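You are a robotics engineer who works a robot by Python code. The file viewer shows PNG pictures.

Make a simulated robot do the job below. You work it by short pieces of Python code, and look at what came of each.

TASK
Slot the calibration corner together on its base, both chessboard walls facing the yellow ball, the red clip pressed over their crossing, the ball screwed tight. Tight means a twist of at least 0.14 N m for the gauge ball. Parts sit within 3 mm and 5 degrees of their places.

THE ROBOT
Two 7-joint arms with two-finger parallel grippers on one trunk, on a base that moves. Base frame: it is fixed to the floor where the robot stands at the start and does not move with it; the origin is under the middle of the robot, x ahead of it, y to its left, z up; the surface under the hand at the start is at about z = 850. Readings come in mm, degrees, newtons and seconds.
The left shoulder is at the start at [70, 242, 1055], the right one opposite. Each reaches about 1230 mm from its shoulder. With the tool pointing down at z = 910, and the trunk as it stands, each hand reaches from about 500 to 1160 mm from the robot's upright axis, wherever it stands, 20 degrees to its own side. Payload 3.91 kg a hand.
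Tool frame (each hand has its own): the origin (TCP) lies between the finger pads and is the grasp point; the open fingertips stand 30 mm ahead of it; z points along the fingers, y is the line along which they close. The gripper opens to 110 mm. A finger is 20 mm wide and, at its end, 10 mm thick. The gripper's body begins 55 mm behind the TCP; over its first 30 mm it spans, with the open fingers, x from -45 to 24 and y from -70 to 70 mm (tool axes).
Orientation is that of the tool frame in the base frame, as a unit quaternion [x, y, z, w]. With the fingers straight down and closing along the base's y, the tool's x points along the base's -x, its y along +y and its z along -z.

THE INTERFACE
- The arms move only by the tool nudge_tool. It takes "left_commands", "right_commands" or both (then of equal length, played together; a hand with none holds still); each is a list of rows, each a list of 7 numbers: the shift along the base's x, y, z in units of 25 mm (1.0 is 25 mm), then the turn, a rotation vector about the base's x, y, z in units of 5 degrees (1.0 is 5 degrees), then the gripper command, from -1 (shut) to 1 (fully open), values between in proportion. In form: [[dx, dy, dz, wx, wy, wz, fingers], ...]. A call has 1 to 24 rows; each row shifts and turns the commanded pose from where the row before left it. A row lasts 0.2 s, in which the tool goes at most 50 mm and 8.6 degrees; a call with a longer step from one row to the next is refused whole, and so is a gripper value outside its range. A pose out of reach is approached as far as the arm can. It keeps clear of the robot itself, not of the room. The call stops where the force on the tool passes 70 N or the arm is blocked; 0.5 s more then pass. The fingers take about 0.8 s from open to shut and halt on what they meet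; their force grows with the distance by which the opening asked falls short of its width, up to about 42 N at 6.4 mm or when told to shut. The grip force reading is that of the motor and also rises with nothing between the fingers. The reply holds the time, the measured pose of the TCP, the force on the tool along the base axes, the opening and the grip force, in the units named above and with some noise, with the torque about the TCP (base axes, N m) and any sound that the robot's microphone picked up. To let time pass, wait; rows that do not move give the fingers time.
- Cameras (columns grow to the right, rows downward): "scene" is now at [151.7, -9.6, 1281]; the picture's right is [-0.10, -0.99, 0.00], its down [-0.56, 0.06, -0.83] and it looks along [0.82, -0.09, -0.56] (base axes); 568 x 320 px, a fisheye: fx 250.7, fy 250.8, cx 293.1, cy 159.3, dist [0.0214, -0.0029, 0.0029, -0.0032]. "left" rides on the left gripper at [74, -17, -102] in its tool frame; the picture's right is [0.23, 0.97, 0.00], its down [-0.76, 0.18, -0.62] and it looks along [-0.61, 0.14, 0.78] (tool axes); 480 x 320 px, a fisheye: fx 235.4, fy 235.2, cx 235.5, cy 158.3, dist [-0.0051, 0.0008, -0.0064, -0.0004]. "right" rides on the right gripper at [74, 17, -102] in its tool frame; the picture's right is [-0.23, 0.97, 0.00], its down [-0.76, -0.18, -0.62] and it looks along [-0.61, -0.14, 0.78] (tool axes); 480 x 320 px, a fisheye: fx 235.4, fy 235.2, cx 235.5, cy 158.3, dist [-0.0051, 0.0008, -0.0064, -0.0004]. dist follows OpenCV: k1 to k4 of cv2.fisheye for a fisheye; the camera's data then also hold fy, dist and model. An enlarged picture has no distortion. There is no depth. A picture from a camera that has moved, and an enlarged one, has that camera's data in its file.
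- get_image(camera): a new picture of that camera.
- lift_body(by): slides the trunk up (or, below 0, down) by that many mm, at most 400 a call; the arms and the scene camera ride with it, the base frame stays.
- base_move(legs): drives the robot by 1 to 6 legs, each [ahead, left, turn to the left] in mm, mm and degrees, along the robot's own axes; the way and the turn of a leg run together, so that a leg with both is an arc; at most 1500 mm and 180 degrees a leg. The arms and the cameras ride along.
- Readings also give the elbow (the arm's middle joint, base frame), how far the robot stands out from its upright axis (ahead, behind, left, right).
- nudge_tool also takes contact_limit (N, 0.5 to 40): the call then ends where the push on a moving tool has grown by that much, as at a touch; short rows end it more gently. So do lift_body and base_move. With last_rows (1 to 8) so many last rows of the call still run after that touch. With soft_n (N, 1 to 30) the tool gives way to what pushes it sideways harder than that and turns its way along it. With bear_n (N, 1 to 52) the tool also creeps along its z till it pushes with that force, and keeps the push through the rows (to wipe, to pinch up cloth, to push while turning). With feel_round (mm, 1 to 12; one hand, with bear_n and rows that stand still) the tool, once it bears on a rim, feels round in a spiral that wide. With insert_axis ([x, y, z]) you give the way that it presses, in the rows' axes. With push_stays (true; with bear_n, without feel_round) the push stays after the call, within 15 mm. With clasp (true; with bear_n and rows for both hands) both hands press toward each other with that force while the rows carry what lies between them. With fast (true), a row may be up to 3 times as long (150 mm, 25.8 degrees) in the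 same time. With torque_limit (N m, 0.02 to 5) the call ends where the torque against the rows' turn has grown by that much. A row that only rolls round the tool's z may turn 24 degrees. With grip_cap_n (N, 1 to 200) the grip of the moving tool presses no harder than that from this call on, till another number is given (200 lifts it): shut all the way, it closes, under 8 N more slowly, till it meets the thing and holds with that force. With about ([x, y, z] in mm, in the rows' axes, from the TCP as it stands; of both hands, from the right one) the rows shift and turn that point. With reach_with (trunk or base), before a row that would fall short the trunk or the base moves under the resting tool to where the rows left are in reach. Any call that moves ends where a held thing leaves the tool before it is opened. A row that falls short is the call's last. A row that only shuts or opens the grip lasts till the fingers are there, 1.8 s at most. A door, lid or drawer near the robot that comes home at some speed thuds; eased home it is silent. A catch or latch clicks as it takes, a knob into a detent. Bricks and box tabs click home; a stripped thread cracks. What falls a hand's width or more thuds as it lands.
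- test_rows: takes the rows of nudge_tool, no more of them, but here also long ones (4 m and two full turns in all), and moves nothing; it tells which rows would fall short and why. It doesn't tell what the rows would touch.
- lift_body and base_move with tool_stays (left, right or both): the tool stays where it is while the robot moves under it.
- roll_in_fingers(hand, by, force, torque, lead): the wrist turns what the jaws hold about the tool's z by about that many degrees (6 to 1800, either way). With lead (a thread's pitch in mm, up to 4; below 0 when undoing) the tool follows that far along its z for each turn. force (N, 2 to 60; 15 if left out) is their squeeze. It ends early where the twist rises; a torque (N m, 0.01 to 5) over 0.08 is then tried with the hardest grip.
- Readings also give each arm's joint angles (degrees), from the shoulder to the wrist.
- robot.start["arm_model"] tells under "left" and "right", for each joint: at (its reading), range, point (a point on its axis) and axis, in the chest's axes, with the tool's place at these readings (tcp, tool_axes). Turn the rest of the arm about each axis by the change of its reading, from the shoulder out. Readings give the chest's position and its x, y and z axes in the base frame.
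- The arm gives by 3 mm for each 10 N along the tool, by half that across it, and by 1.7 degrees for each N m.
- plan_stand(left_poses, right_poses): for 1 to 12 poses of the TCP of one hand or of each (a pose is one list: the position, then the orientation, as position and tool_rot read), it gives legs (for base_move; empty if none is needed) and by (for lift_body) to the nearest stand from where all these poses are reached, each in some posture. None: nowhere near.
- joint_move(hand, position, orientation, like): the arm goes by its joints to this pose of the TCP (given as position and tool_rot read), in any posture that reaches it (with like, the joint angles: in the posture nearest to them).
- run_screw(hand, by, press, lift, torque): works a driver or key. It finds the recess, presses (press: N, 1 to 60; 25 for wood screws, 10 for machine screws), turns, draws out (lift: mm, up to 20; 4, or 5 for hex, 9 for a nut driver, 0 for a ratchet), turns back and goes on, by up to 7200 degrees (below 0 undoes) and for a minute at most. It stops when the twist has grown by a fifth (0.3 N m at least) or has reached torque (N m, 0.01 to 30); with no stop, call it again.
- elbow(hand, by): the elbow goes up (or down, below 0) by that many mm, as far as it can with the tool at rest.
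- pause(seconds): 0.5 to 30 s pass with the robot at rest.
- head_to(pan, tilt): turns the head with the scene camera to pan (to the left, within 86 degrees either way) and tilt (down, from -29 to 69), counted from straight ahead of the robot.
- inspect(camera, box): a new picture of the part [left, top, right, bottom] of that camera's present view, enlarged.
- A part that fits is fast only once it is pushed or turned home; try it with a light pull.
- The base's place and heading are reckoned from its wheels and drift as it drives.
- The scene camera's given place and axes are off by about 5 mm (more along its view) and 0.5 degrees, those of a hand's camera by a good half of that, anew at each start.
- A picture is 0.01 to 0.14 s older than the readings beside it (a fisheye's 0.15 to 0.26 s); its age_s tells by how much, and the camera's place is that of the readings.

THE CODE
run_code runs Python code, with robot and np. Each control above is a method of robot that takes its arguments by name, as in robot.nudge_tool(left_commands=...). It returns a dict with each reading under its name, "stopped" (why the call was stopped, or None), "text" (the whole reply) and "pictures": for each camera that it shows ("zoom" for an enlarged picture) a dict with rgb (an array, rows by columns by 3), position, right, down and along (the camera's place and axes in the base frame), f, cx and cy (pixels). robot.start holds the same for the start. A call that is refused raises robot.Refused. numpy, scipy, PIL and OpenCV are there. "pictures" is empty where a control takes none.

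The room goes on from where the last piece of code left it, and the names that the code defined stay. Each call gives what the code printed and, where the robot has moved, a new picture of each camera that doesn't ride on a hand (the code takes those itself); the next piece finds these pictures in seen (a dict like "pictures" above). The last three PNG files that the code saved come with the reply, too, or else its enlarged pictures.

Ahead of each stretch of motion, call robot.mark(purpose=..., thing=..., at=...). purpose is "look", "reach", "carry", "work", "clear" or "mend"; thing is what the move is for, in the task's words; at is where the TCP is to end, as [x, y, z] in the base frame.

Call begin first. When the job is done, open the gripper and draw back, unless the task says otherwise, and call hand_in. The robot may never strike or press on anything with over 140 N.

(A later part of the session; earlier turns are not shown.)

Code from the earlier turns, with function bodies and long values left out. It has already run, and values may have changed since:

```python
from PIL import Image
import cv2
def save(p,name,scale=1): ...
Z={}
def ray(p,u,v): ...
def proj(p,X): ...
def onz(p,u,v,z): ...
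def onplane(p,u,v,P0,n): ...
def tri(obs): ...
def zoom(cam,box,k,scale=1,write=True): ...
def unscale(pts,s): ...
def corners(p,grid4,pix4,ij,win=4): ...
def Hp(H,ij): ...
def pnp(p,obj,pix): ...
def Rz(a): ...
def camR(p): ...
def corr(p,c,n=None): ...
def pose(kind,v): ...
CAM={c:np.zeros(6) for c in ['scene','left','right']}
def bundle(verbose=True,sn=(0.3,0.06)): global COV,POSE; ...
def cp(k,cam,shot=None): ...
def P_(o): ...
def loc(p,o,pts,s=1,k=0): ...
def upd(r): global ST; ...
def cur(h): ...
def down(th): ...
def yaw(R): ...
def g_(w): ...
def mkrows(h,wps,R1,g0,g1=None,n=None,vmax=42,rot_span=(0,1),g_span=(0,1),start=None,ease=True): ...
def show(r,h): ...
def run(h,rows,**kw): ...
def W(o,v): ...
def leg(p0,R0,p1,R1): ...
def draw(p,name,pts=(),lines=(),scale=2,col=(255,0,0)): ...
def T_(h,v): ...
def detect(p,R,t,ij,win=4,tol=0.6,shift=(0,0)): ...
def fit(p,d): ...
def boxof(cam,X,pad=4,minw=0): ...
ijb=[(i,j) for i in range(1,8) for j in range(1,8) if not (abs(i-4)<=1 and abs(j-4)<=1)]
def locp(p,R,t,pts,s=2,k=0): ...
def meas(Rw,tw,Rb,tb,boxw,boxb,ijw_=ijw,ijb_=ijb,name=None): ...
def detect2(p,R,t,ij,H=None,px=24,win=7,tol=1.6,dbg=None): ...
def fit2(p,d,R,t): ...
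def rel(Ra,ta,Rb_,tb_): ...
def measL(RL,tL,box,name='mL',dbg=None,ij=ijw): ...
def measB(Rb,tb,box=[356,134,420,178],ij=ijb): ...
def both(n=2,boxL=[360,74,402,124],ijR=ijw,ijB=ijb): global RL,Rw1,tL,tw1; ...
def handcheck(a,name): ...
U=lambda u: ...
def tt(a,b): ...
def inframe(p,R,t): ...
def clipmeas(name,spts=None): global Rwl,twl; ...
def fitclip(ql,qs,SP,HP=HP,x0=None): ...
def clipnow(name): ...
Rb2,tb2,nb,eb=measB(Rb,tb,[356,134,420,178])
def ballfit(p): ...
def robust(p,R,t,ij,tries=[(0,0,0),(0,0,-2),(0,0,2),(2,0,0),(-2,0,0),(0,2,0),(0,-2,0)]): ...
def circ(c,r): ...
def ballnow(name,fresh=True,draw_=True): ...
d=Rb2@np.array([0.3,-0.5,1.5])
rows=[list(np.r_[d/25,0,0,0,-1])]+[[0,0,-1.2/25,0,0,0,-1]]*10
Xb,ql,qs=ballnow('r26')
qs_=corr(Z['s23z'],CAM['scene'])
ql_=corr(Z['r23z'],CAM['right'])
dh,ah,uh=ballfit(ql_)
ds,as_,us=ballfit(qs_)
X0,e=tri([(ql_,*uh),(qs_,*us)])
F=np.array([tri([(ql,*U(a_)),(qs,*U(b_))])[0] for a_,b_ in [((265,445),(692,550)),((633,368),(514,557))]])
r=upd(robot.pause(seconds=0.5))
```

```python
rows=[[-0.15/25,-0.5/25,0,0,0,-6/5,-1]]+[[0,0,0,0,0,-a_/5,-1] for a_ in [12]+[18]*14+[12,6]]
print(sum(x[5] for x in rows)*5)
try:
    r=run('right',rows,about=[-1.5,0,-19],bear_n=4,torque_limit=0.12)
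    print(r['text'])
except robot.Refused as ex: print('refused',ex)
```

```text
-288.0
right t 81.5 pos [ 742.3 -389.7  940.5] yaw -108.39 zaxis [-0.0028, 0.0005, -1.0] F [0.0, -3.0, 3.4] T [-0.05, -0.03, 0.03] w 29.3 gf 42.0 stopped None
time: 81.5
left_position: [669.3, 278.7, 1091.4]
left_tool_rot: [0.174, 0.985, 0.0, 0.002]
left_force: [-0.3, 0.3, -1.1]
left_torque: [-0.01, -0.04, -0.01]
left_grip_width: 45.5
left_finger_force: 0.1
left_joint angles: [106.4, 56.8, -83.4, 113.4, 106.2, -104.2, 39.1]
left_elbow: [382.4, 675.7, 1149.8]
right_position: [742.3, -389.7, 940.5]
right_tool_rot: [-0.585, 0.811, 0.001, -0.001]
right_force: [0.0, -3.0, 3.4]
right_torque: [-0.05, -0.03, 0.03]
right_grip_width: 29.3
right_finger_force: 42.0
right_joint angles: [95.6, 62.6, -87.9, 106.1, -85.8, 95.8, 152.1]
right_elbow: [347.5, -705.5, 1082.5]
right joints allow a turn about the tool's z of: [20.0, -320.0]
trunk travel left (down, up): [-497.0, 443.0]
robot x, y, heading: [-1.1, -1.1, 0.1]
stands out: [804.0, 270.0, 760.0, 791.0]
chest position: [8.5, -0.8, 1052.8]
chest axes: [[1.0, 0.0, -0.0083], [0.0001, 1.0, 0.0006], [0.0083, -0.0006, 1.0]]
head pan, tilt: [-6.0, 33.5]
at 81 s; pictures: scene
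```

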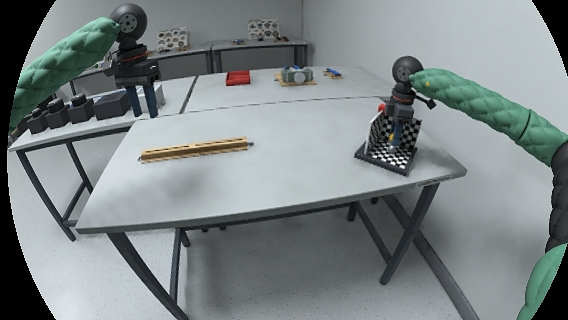

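```python
Xb,ql,qs=ballnow('r27')
```

```text
hand 19 0.35 [ 826.91 -388.17  873.58] scene 24 0.14 [ 827.54 -383.39  871.67] yaw -131.54
ball [ 59.97  59.92 -53.3 ] [0.05 0.05] r 15.907826488633189 16.044672501882825 hand only [ 60.05  59.92 -53.34]
at 81 s; pictures: r27z.png, r27s.png
```

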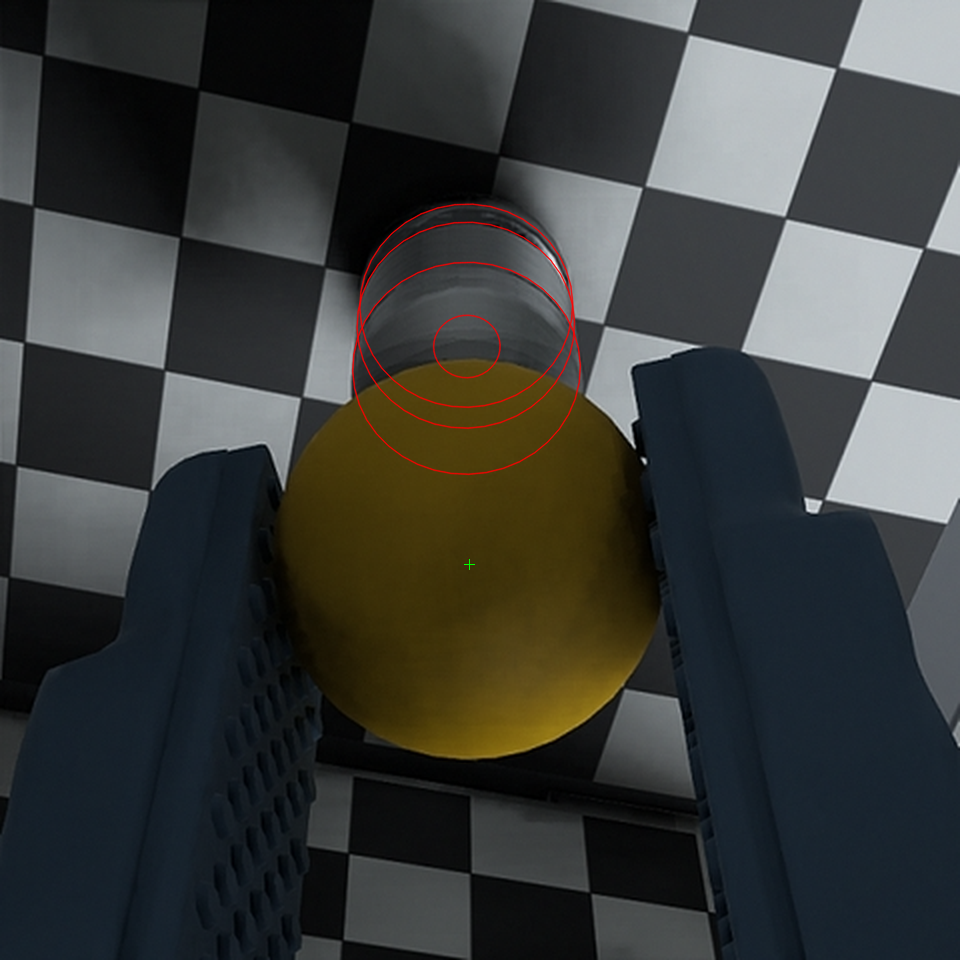

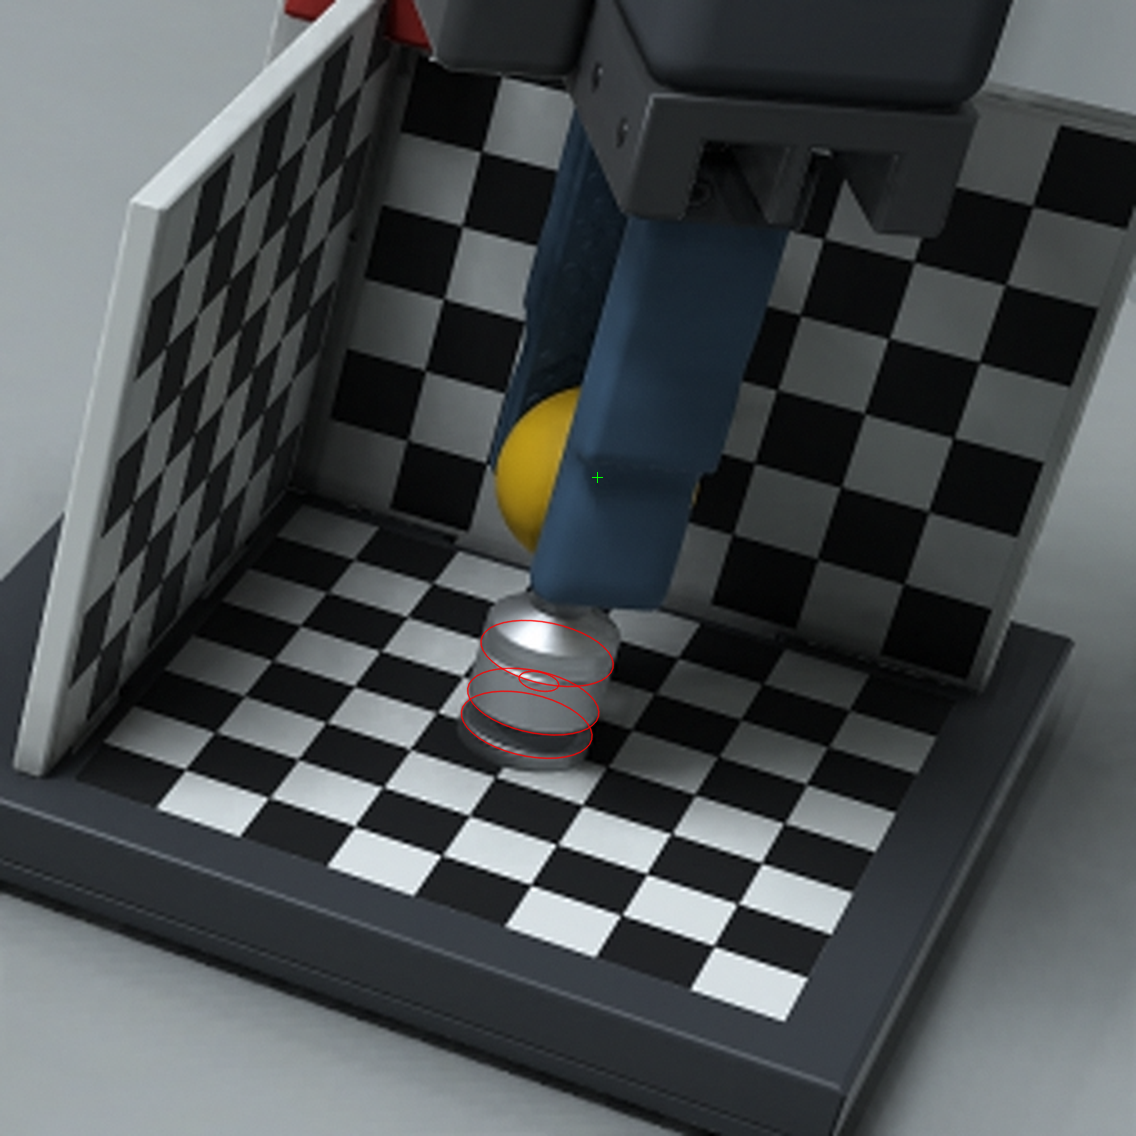

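```python
def back(total,shift=(0,0,0)):
    rows=[[0,0,0,0,0,0,g_(39)]]
    if np.any(shift): rows.append(list(np.r_[np.array(shift)/25,0,0,8/5,g_(39)])); total-=8
    n=int(np.ceil(total/23.5)); rows+=[[0,0,0,0,0,total/n/5,g_(39)]]*n
    rows+=[[0,0,0,0,0,0,-1]]
    return run('right',rows)
def fwd(total,step=22,tl=0.08,bear=3):
    n=int(np.ceil(total/step)); rows=[[0,0,0,0,0,-total/n/5,-1]]*n
    r=run('right',rows,bear_n=bear,torque_limit=tl); print('j7',r['right_joint angles'][6]); return r
r=back(300,(-0.45,-1.8,0.6)); print(r['right_joint angles'][6])
Xb,ql,qs=ballnow('r28')
```

```text
right t 86.3 pos [ 742.5 -389.6  939.6] yaw -168.18 zaxis [-0.0004, 0.004, -1.0] F [-0.1, -1.7, 1.0] T [0.0, -0.04, 0.03] w 30.0 gf 41.9 stopped None
-148.0
hand 21 0.2 [ 827.08 -384.02  872.42] scene 28 0.12 [ 827.41 -383.44  871.76] yaw -131.55
ball [ 60.2   60.02 -53.13] [0.26 0.26] r 15.825259755514836 15.757129338406322 hand only [ 59.73  59.74 -52.67]
at 86 s; pictures: scene, r28z.png, r28s.png
```

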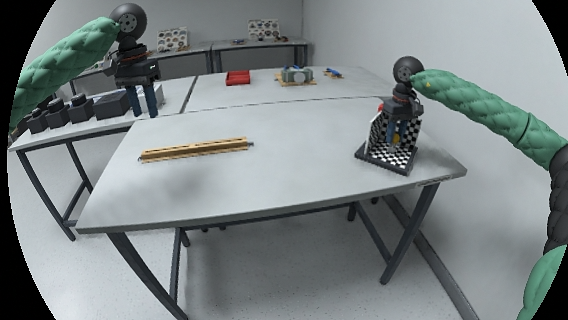

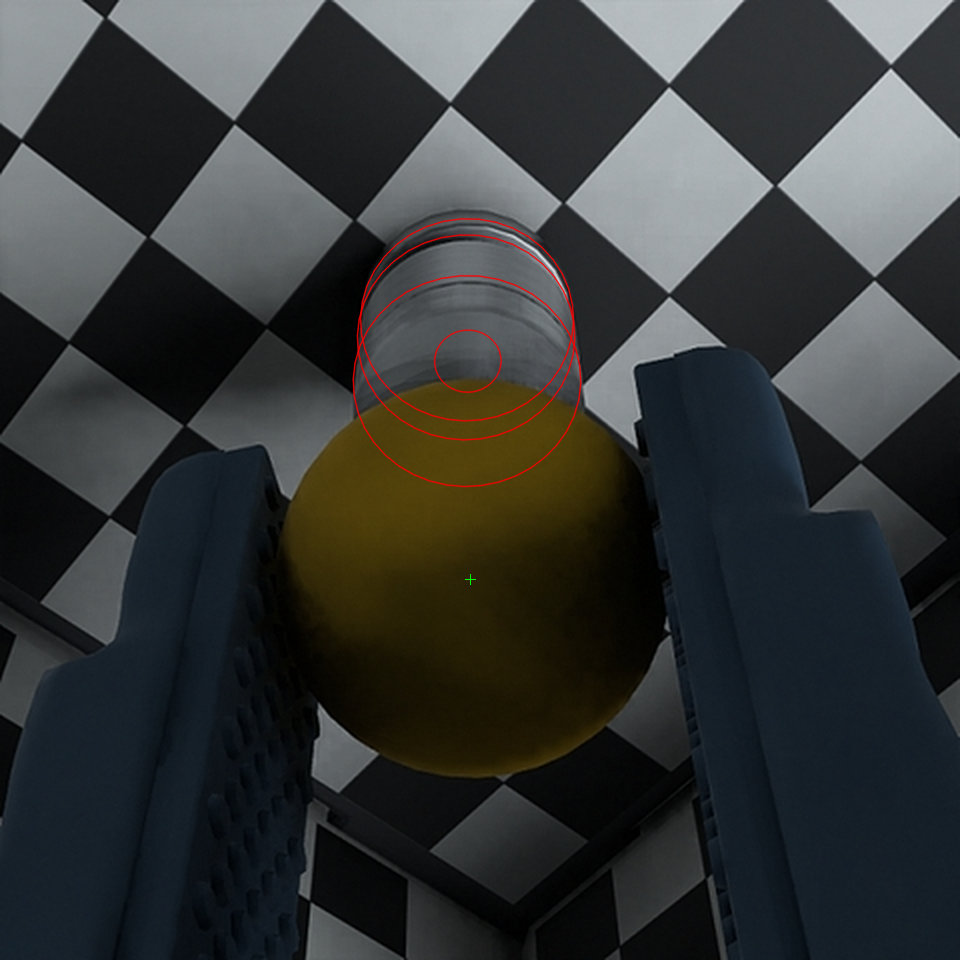

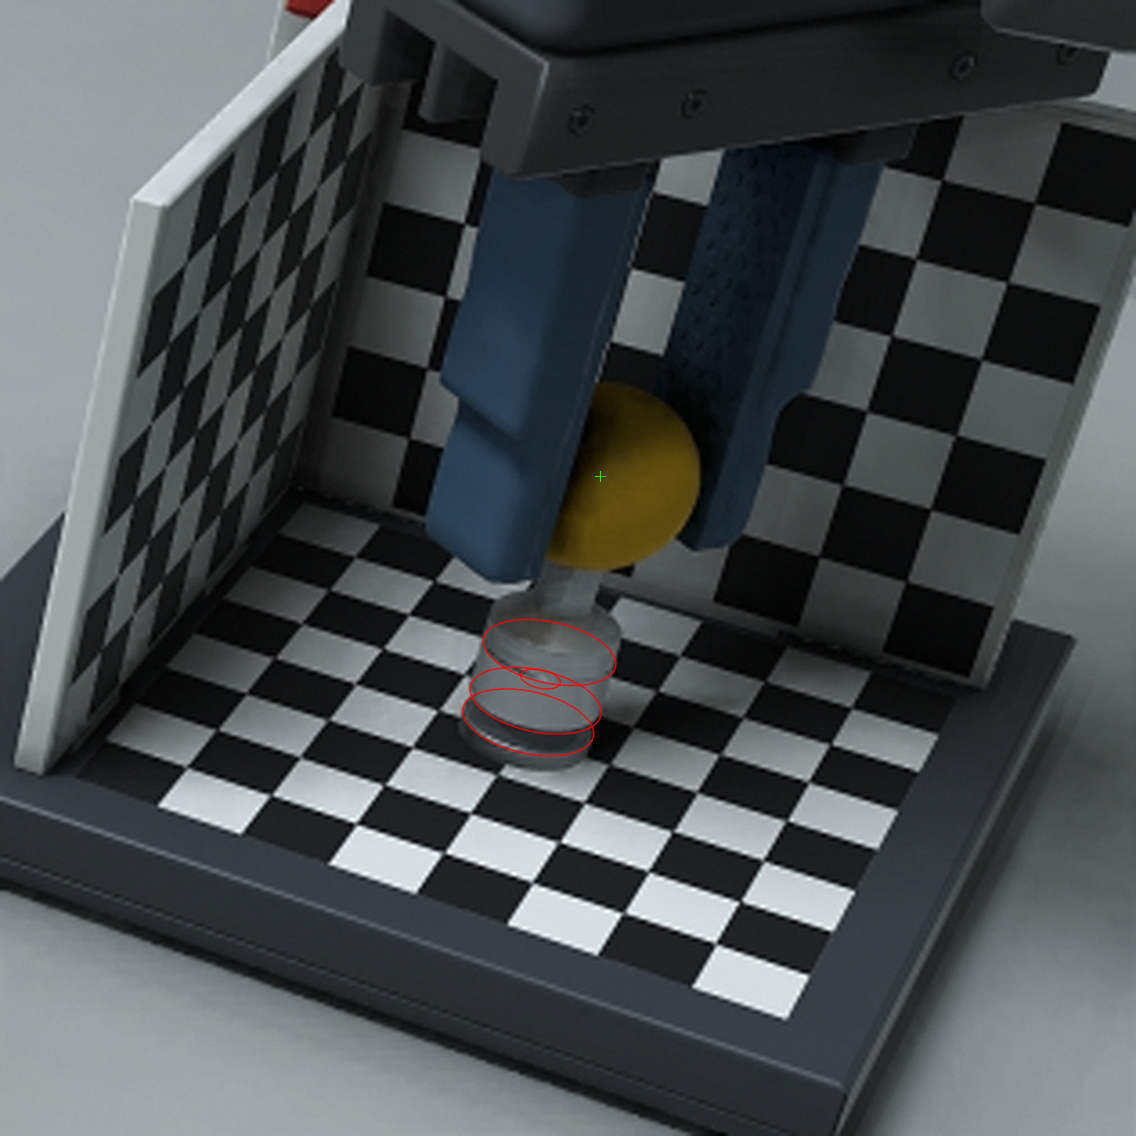

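```python
r=fwd(305)
r=back(305,(0,-0.3,0.4))
r=fwd(305)
r=back(305,(0,0,0.4))
Xb,ql,qs=ballnow('r29')
```

```text
right t 90.5 pos [ 740.8 -390.8  939.1] yaw -113.26 zaxis [-0.0044, -0.0005, -1.0] F [0.6, -2.7, 2.6] T [-0.08, -0.02, 0.06] w 29.5 gf 42.6 stopped None
j7 157.2
right t 94.7 pos [ 740.7 -390.8  939.2] yaw -168.07 zaxis [-0.0046, 0.0055, -1.0] F [0.6, -0.1, 0.4] T [0.0, -0.05, 0.02] w 29.9 gf 42.0 stopped None
right t 99.0 pos [ 742.  -391.2  937.6] yaw -113.67 zaxis [-0.0044, -0.0005, -1.0] F [1.6, 1.6, 4.8] T [0.0, 0.01, 0.01] w 29.3 gf 41.6 stopped None
j7 157.4
right t 103.3 pos [ 742.3 -390.1  936.1] yaw -168.07 zaxis [-0.0024, 0.0038, -1.0] F [0.6, -1.4, 0.3] T [-0.03, 0.01, 0.03] w 29.5 gf 42.1 stopped None
hand 21 0.26 [ 826.51 -384.43  872.73] scene 27 0.14 [ 827.52 -383.54  871.58] yaw -131.55
ball [ 60.28  60.63 -51.34] [0.2 0.2] r 15.775869242762214 15.733874636740287 hand only [ 59.7   60.18 -50.49]
at 103 s; pictures: scene, r29z.png, r29s.png
```

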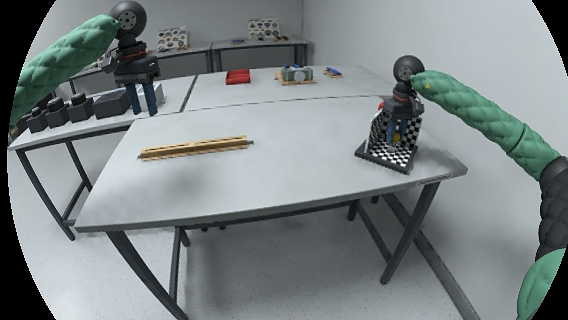

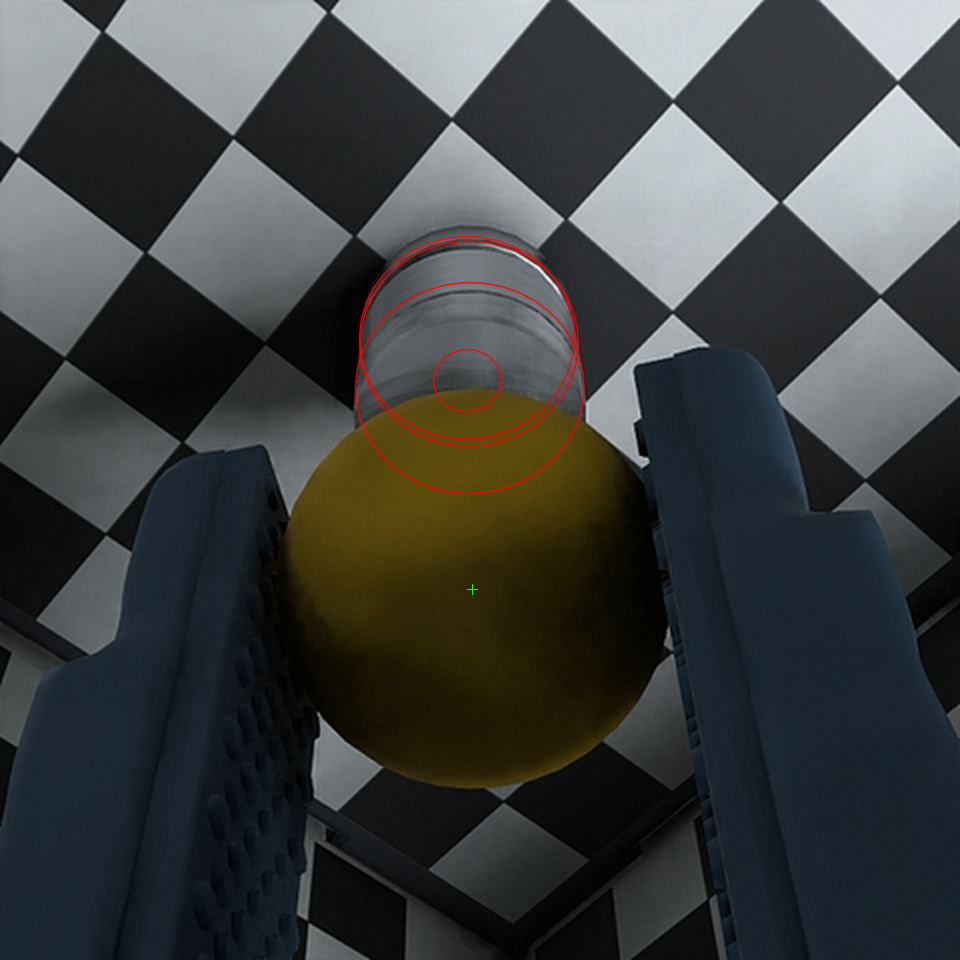

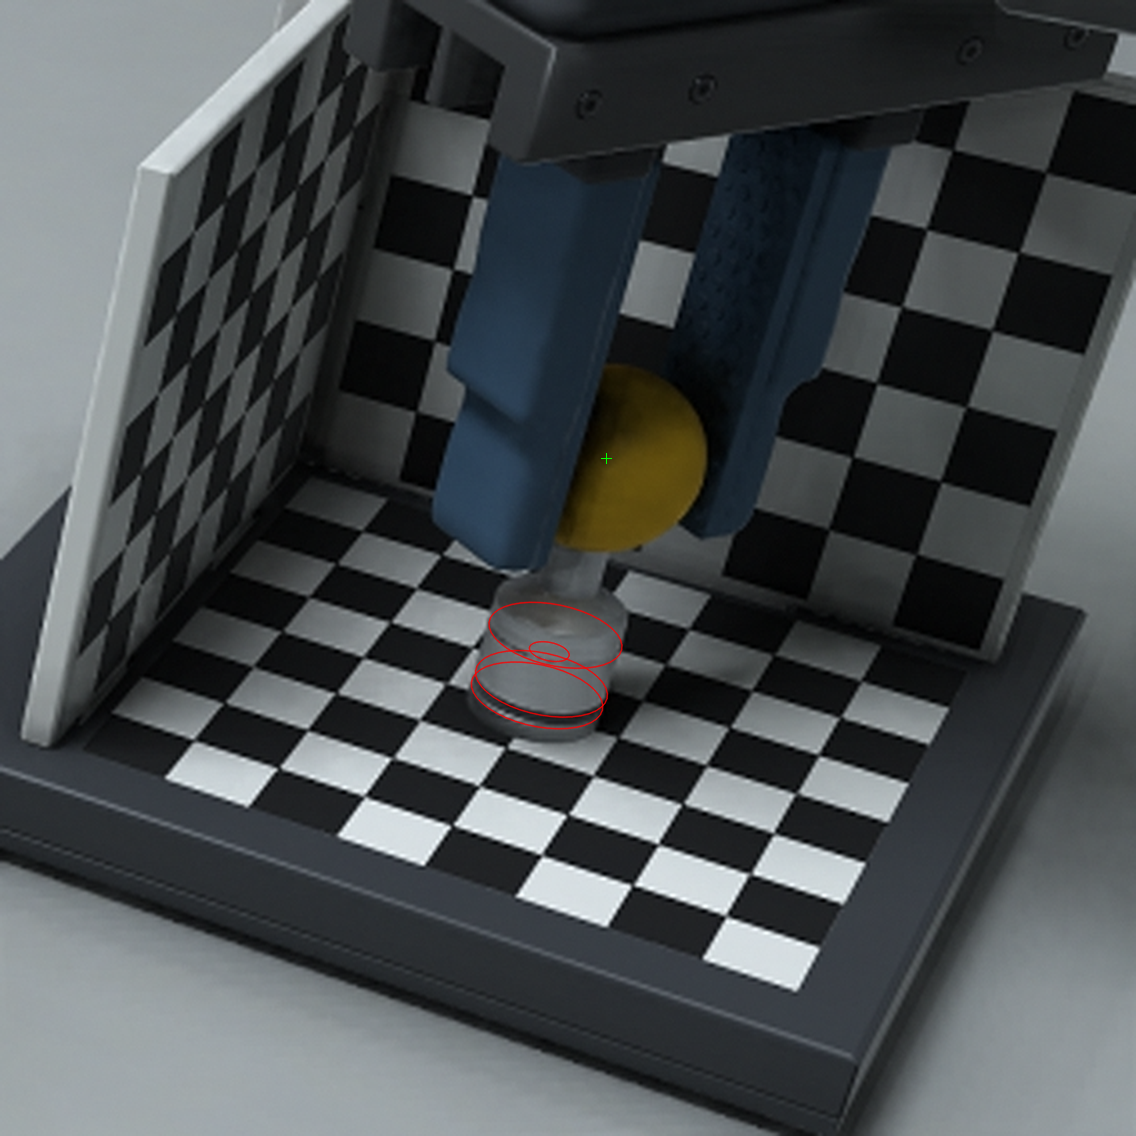

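```python
r=fwd(305)
r=back(305,(0.2,-0.2,1.4))
Xb,ql,qs=ballnow('r30',draw_=False)
def gapcrop(qs,name='gap.png'):
    u=proj(qs,[(60,60,-8)])[0]; x0,y0=int(u[0])-50,int(u[1])-50
    im=np.array(Image.fromarray(qs['rgb'][y0:y0+100,x0:x0+100]).resize((900,900),Image.BICUBIC))
    v=qs['position'][:2]-60; v/=np.linalg.norm(v)
    for z in range(0,10):
        w=(proj(qs,[(60+11*v[0],60+11*v[1],-z)])[0]-[x0,y0]+0.5)*9-0.5
        cv2.line(im,(int(w[0])-6,int(w[1])),(int(w[0])+6,int(w[1])),(255,0,0),1); cv2.putText(im,str(z),(int(w[0])+10,int(w[1])+4),0,0.45,(255,255,0),1)
    Image.fromarray(im).save(name)
gapcrop(qs)
```

```text
right t 107.5 pos [ 742.3 -392.   936.4] yaw -113.41 zaxis [-0.0006, -0.0028, -1.0] F [3.4, -2.9, 4.2] T [-0.06, -0.01, 0.03] w 29.7 gf 42.3 stopped None
j7 157.2
right t 111.8 pos [ 743.2 -390.9  935.4] yaw -167.83 zaxis [-0.0002, 0.002, -1.0] F [0.0, 0.7, 0.3] T [-0.04, -0.03, 0.04] w 29.3 gf 41.6 stopped None
hand 21 0.24 [ 826.02 -385.05  872.2 ] scene 27 0.12 [ 827.5  -383.41  871.6 ] yaw -131.56
ball [ 60.28  60.07 -50.09] [0.22 0.22] r 15.799996196997908 15.655187269471591 hand only [ 59.77  59.71 -49.44]
at 112 s; pictures: scene, gap.png
```

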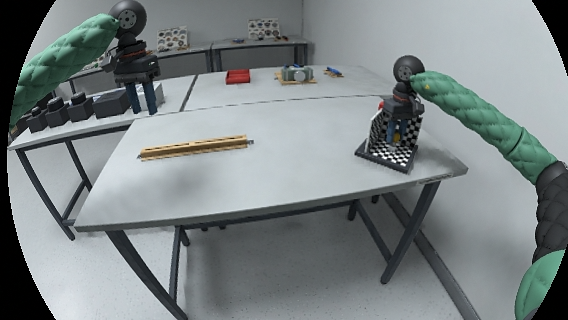

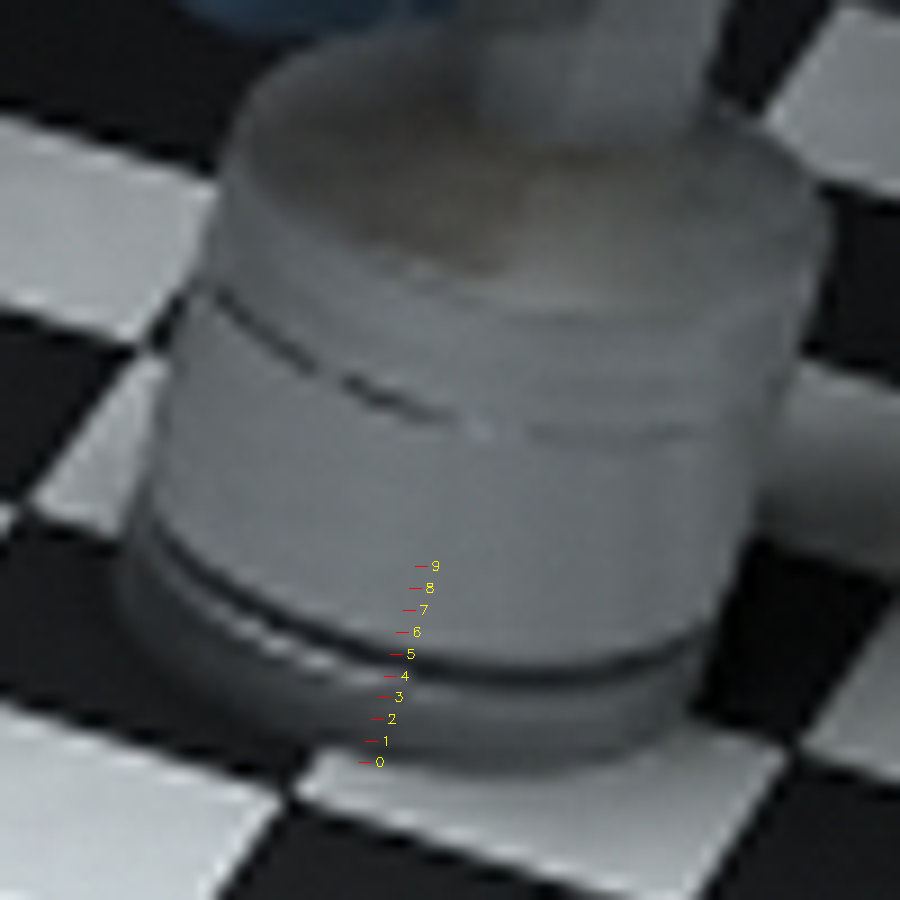

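```python
rows=[[0,0,0,0,0,-20/5,-1]]*9+[[0,0,0,0,0,-8.3/5,-1]]*15
r=run('right',rows,bear_n=5,torque_limit=0.08); print(r['right_joint angles'][6])
Xb,ql,qs=ballnow('r31',draw_=False); gapcrop(qs)
```

```text
right t 115.7 pos [ 742.2 -390.1  933.2] yaw -26.60 zaxis [0.0, -0.0, -1.0] F [-0.6, 0.3, 1.1] T [-0.01, 0.03, -0.14] w 29.5 gf 42.4 stopped stopped in row 15 (right hand): the torque grew by the amount asked; the commanded pose is now the measured one
70.4
Traceback (most recent call last):
  File "code67", line 4, in <module>
    Xb,ql,qs=ballnow('r31',draw_=False); gapcrop(qs)
             ~~~~~~~^^^^^^^^^^^^^^^^^^^
  File "code58", line 15, in ballnow
    n,Rh,th,e=robust(pw,Rb2,tb2,ijb); n2,Rs,ts,e2=robust(ps,Rb2,tb2,ijb)
    ^^^^^^^^^
TypeError: cannot unpack non-iterable NoneType object
at 116 s; pictures: scene, 244_zoom.png, 245_zoom.png, 246_zoom.png
```

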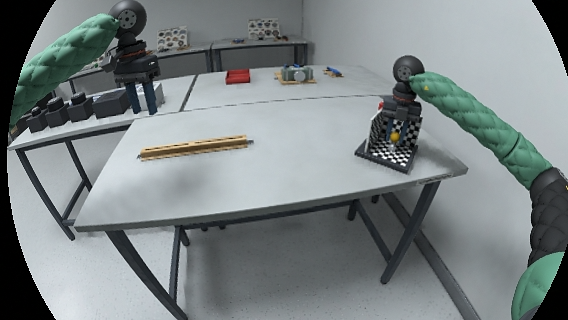

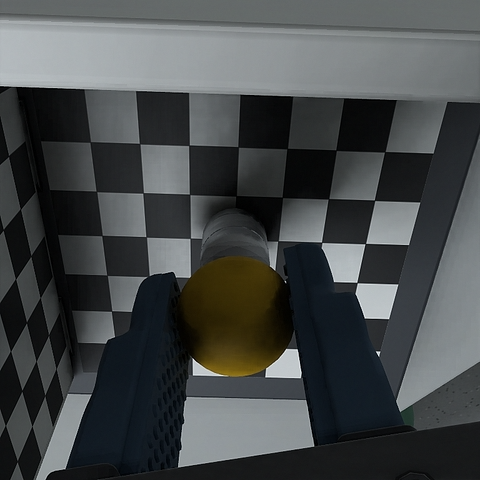

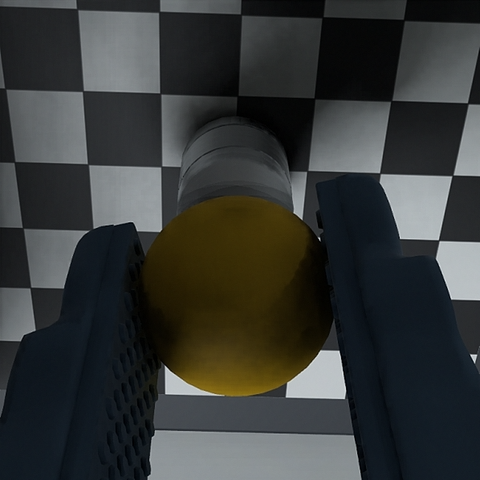

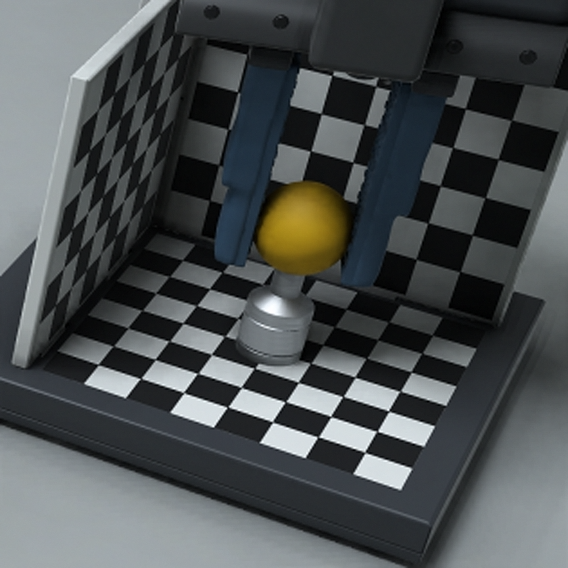

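```python
def basenow(name):
    ps=corr(zoom('scene',[368,120,416,168],name,2),CAM['scene'])
    n2,Rs,ts,e2=robust(ps,Rb2,tb2,ijb); qs=inframe(ps,Rs,ts)
    print('scene',n2,round(e2,2),'stud at',ts+Rs@[60,60,0],'yaw %.2f'%np.degrees(np.arctan2(Rs[1,0],Rs[0,0])),'tilt',Rs[:2,2].round(4).tolist())
    ds,as_,us=ballfit(qs); v=qs['position']-[60,60,0]; v[2]=0
    print('ball',onplane(qs,*us,(60,60,0),v)); return qs
qs=basenow('s31'); gapcrop(qs)
```

```text
scene 24 0.13 stud at [ 742.66 -388.38  871.87] yaw -131.56 tilt [-0.0003, 0.0002]
ball [ 59.92  60.01 -49.02]
at 116 s; pictures: s31.png, gap.png
```

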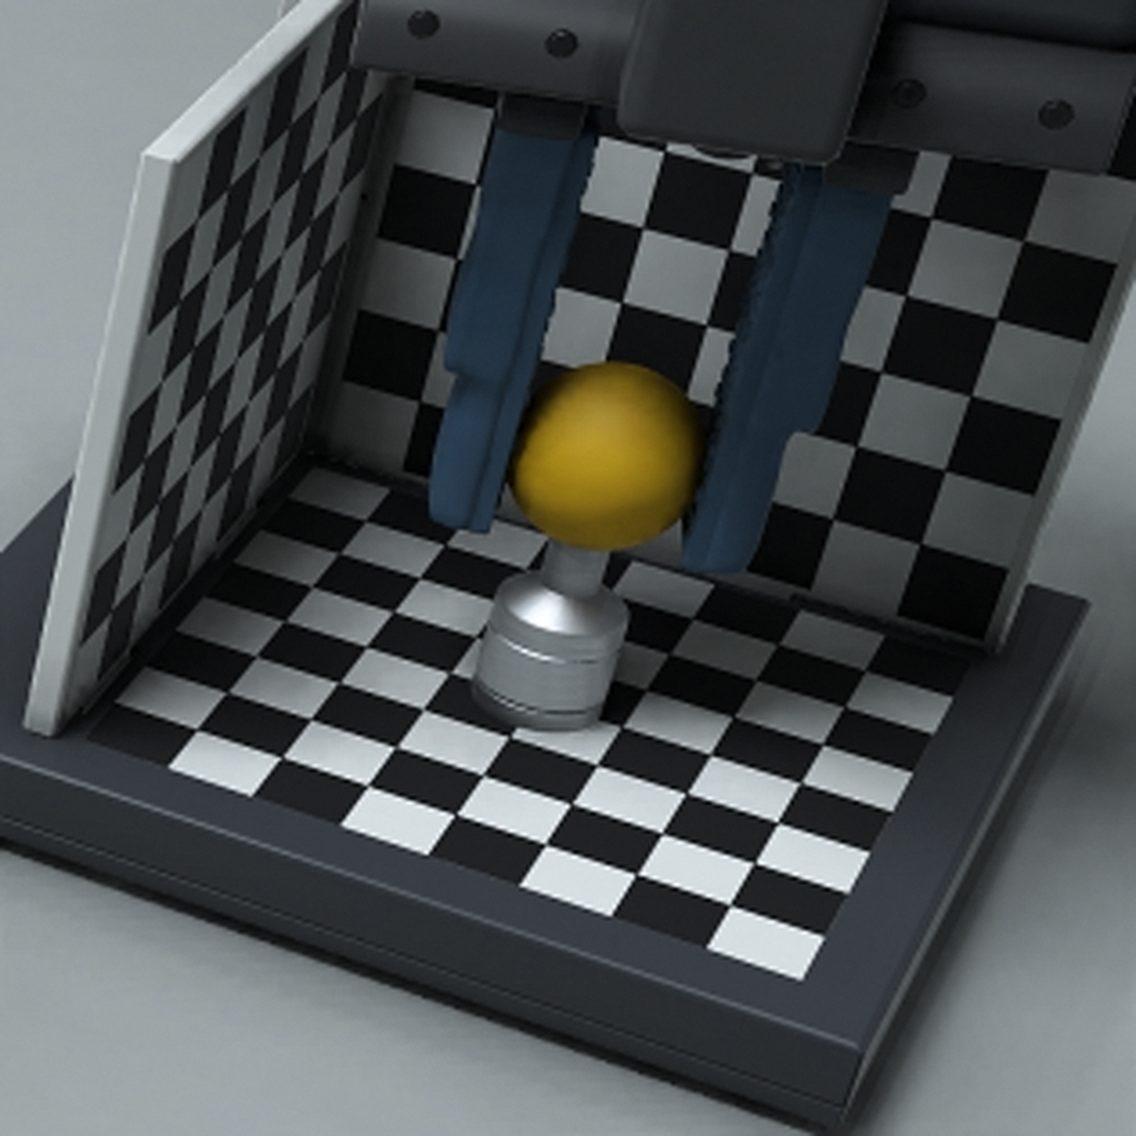

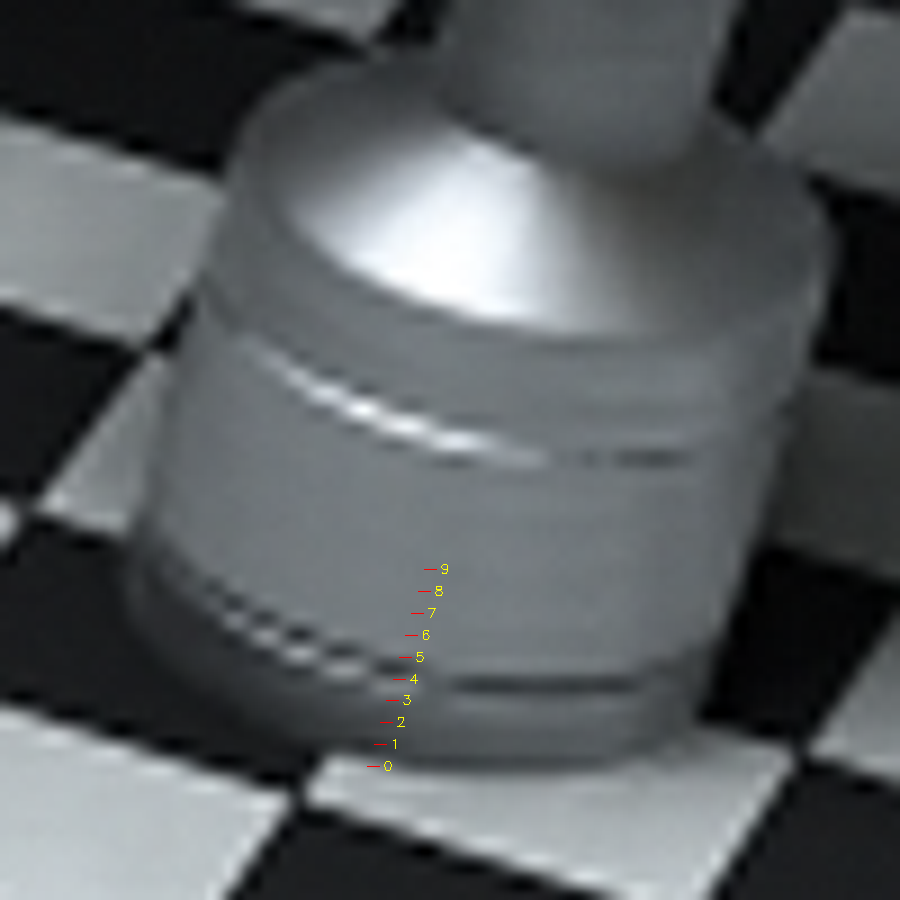

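```python
def tight(deg,tl,n=4):
    rows=[[0,0,0,0,0,-deg/n/5,-1]]*n+[[0,0,0,0,0,0,-1]]*2
    r=run('right',rows,bear_n=12,torque_limit=tl); print('j7',r['right_joint angles'][6]); return r
r=tight(6,0.42)
```

```text
right t 117.2 pos [ 742.1 -390.1  933.2] yaw -31.80 zaxis [0.0028, -0.0049, -1.0] F [0.1, -0.4, 11.4] T [-0.03, 0.08, 0.18] w 29.5 gf 42.4 stopped None
    left_mean force: [-0.01, 0.14, 0.22]
    right_mean force: [-0.42, 0.11, 12.23]
j7 75.5
at 117 s; pictures: scene
```

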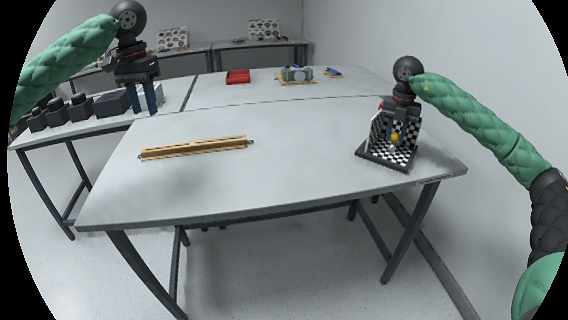

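```python
r=tight(4,0.14,n=3)
print(r.get('heard'))
qs=basenow('s32')
```

```text
right t 118.3 pos [ 742.1 -390.1  933.2] yaw -35.89 zaxis [0.0007, -0.0044, -1.0] F [0.9, -0.6, 11.6] T [-0.07, 0.05, 0.24] w 29.5 gf 42.4 stopped None
    left_mean force: [-0.41, 0.56, 0.11]
    right_mean force: [-0.56, -0.22, 11.67]
j7 79.5
None
scene 25 0.18 stud at [ 742.61 -388.42  871.79] yaw -131.58 tilt [-0.0003, -0.0002]
ball [ 59.82  60.03 -49.04]
at 118 s; pictures: scene, s32.png
```

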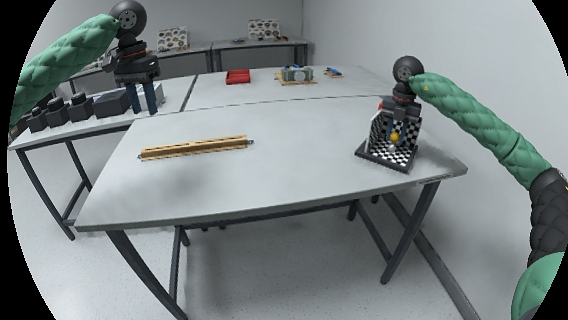

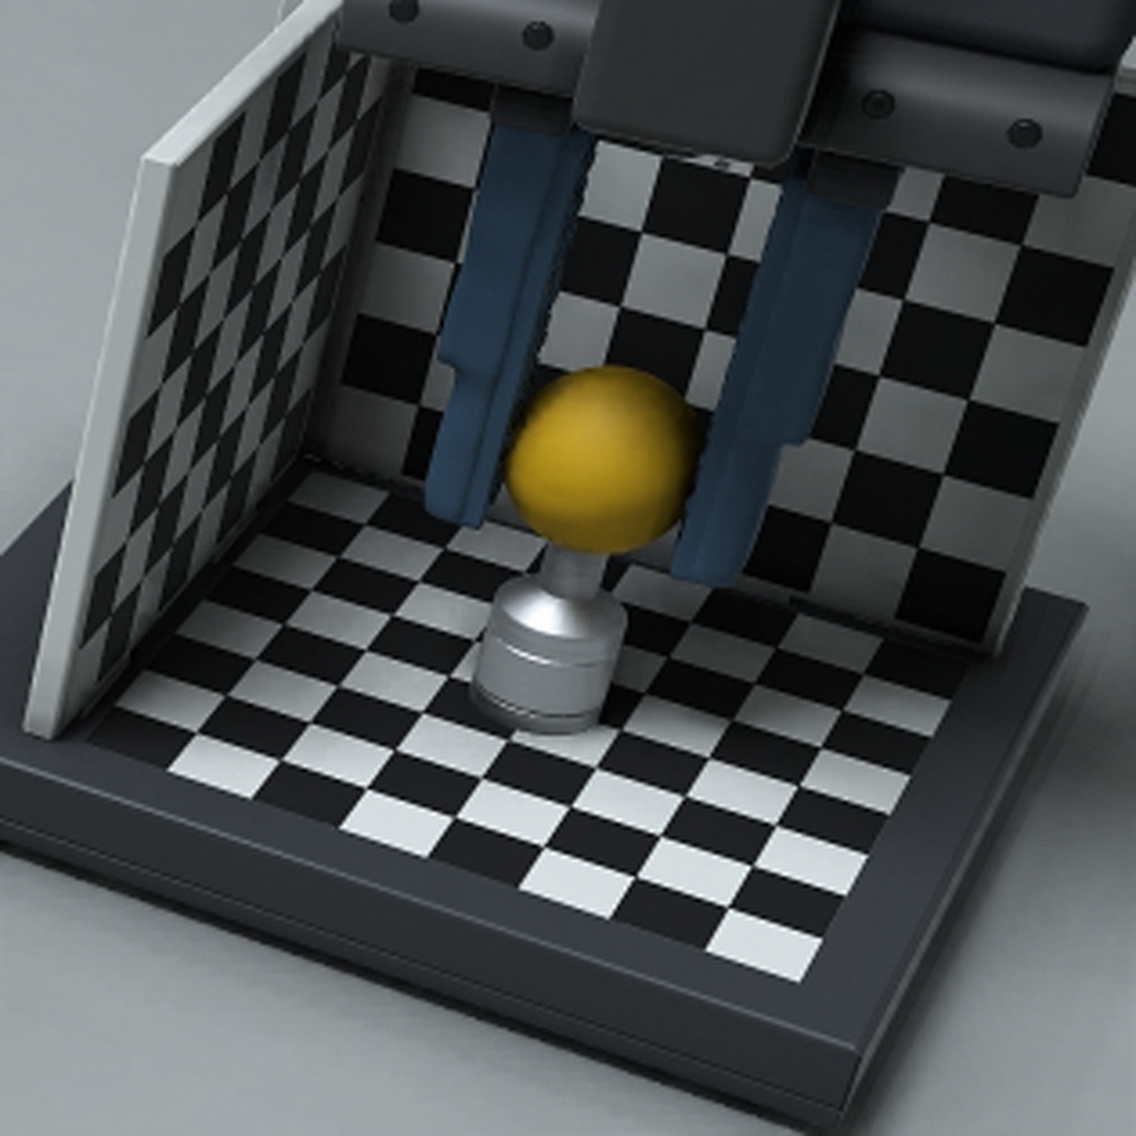

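```python
p0,R0=cur('right'); end=np.array([650,-470,1110.])
robot.mark(purpose='clear',thing='yellow gauge ball',at=end.tolist())
r=run('right',[[0,0,3/25,0,0,0,g_(46)],[0,0,0,0,0,0,g_(46)]])
p0,R0=cur('right')
rows=[[0,0,d/25,0,0,0,g_(46)] for d in (8,18,28,32)]+mkrows('right',[p0+[-14,-12,135],end],R0,g_(46),1,start=(p0+[0,0,86],R0),n=7)
rl=[[0,0,0,0,0,0,g_(46+64*min(1,(k+1)/6))] for k in range(len(rows))]
r=upd(robot.nudge_tool(right_commands=rows,left_commands=rl)); show(r,'right'); show(r,'left')
Rb2,tb2,nb,eb=measB(Rb2,tb2)
a=both(2,boxL=[357,106,397,156],ijB=[x for x in ijb if not(2<=x[0]<=5 and x[1]<=3)])
p=zoom('scene',[350,92,432,176],'final',2)
qs=basenow('final2')
p=zoom('scene',[372,94,400,122],'final3',2)
```

```text
right t 119.3 pos [ 742.8 -391.7  931.4] yaw -36.36 zaxis [0.0026, -0.005, -1.0] F [-0.6, -0.6, -0.2] T [-0.04, 0.01, 0.05] w 45.4 gf 0.0 stopped None
right t 122.7 pos [ 648.  -470.7 1109.1] yaw -36.36 zaxis [0.0032, -0.0031, -1.0] F [-0.5, 0.4, 0.0] T [0.03, 0.01, 0.01] w 110.1 gf 0.0 stopped None
left t 122.7 pos [ 668.3  280.6 1090.8] yaw 159.85 zaxis [0.0102, 0.0002, -0.9999] F [-0.7, 0.0, 0.4] T [0.01, 0.02, 0.01] w 109.6 gf 0.1 stopped None
42 0.21 26 0.11 36 0.15 base [ 827.07 -383.01  871.97] yaw -131.55
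 L [  -4.1   119.06 -106.85] [[-0.0005, -1.0, -0.0007], [-0.0003, -0.0007, 1.0], [-1.0, 0.0005, -0.0003]] slot mouth [-7.19 -7.81  0.07] far [-7.15 96.98 10.14]
 R [   0.06   -4.57 -107.04] [[1.0, 0.0009, -0.0001], [0.0001, -0.0004, 1.0], [0.0009, -1.0, -0.0004]] slot mouth [  -6.64   -7.57 -109.04]
42 0.22 26 0.11 36 0.16 base [ 827.76 -383.3   871.67] yaw -131.55
 L [  -3.78  120.23 -107.48] [[-0.0005, -1.0, -0.0001], [0.0001, -0.0001, 1.0], [-1.0, 0.0005, 0.0001]] slot mouth [-6.84 -6.58 -0.49] far [-6.78 98.22  9.52]
 R [   0.28   -3.92 -107.35] [[1.0, 0.0011, -0.0003], [0.0003, -0.0003, 1.0], [0.0011, -1.0, -0.0003]] slot mouth [  -6.42   -6.93 -109.34]
scene 30 0.13 stud at [ 742.64 -388.21  871.87] yaw -131.56 tilt [-0.0001, -0.0004]
ball [ 59.88  60.02 -49.44]
at 123 s; pictures: scene, final.png, final2.png, final3.png
```

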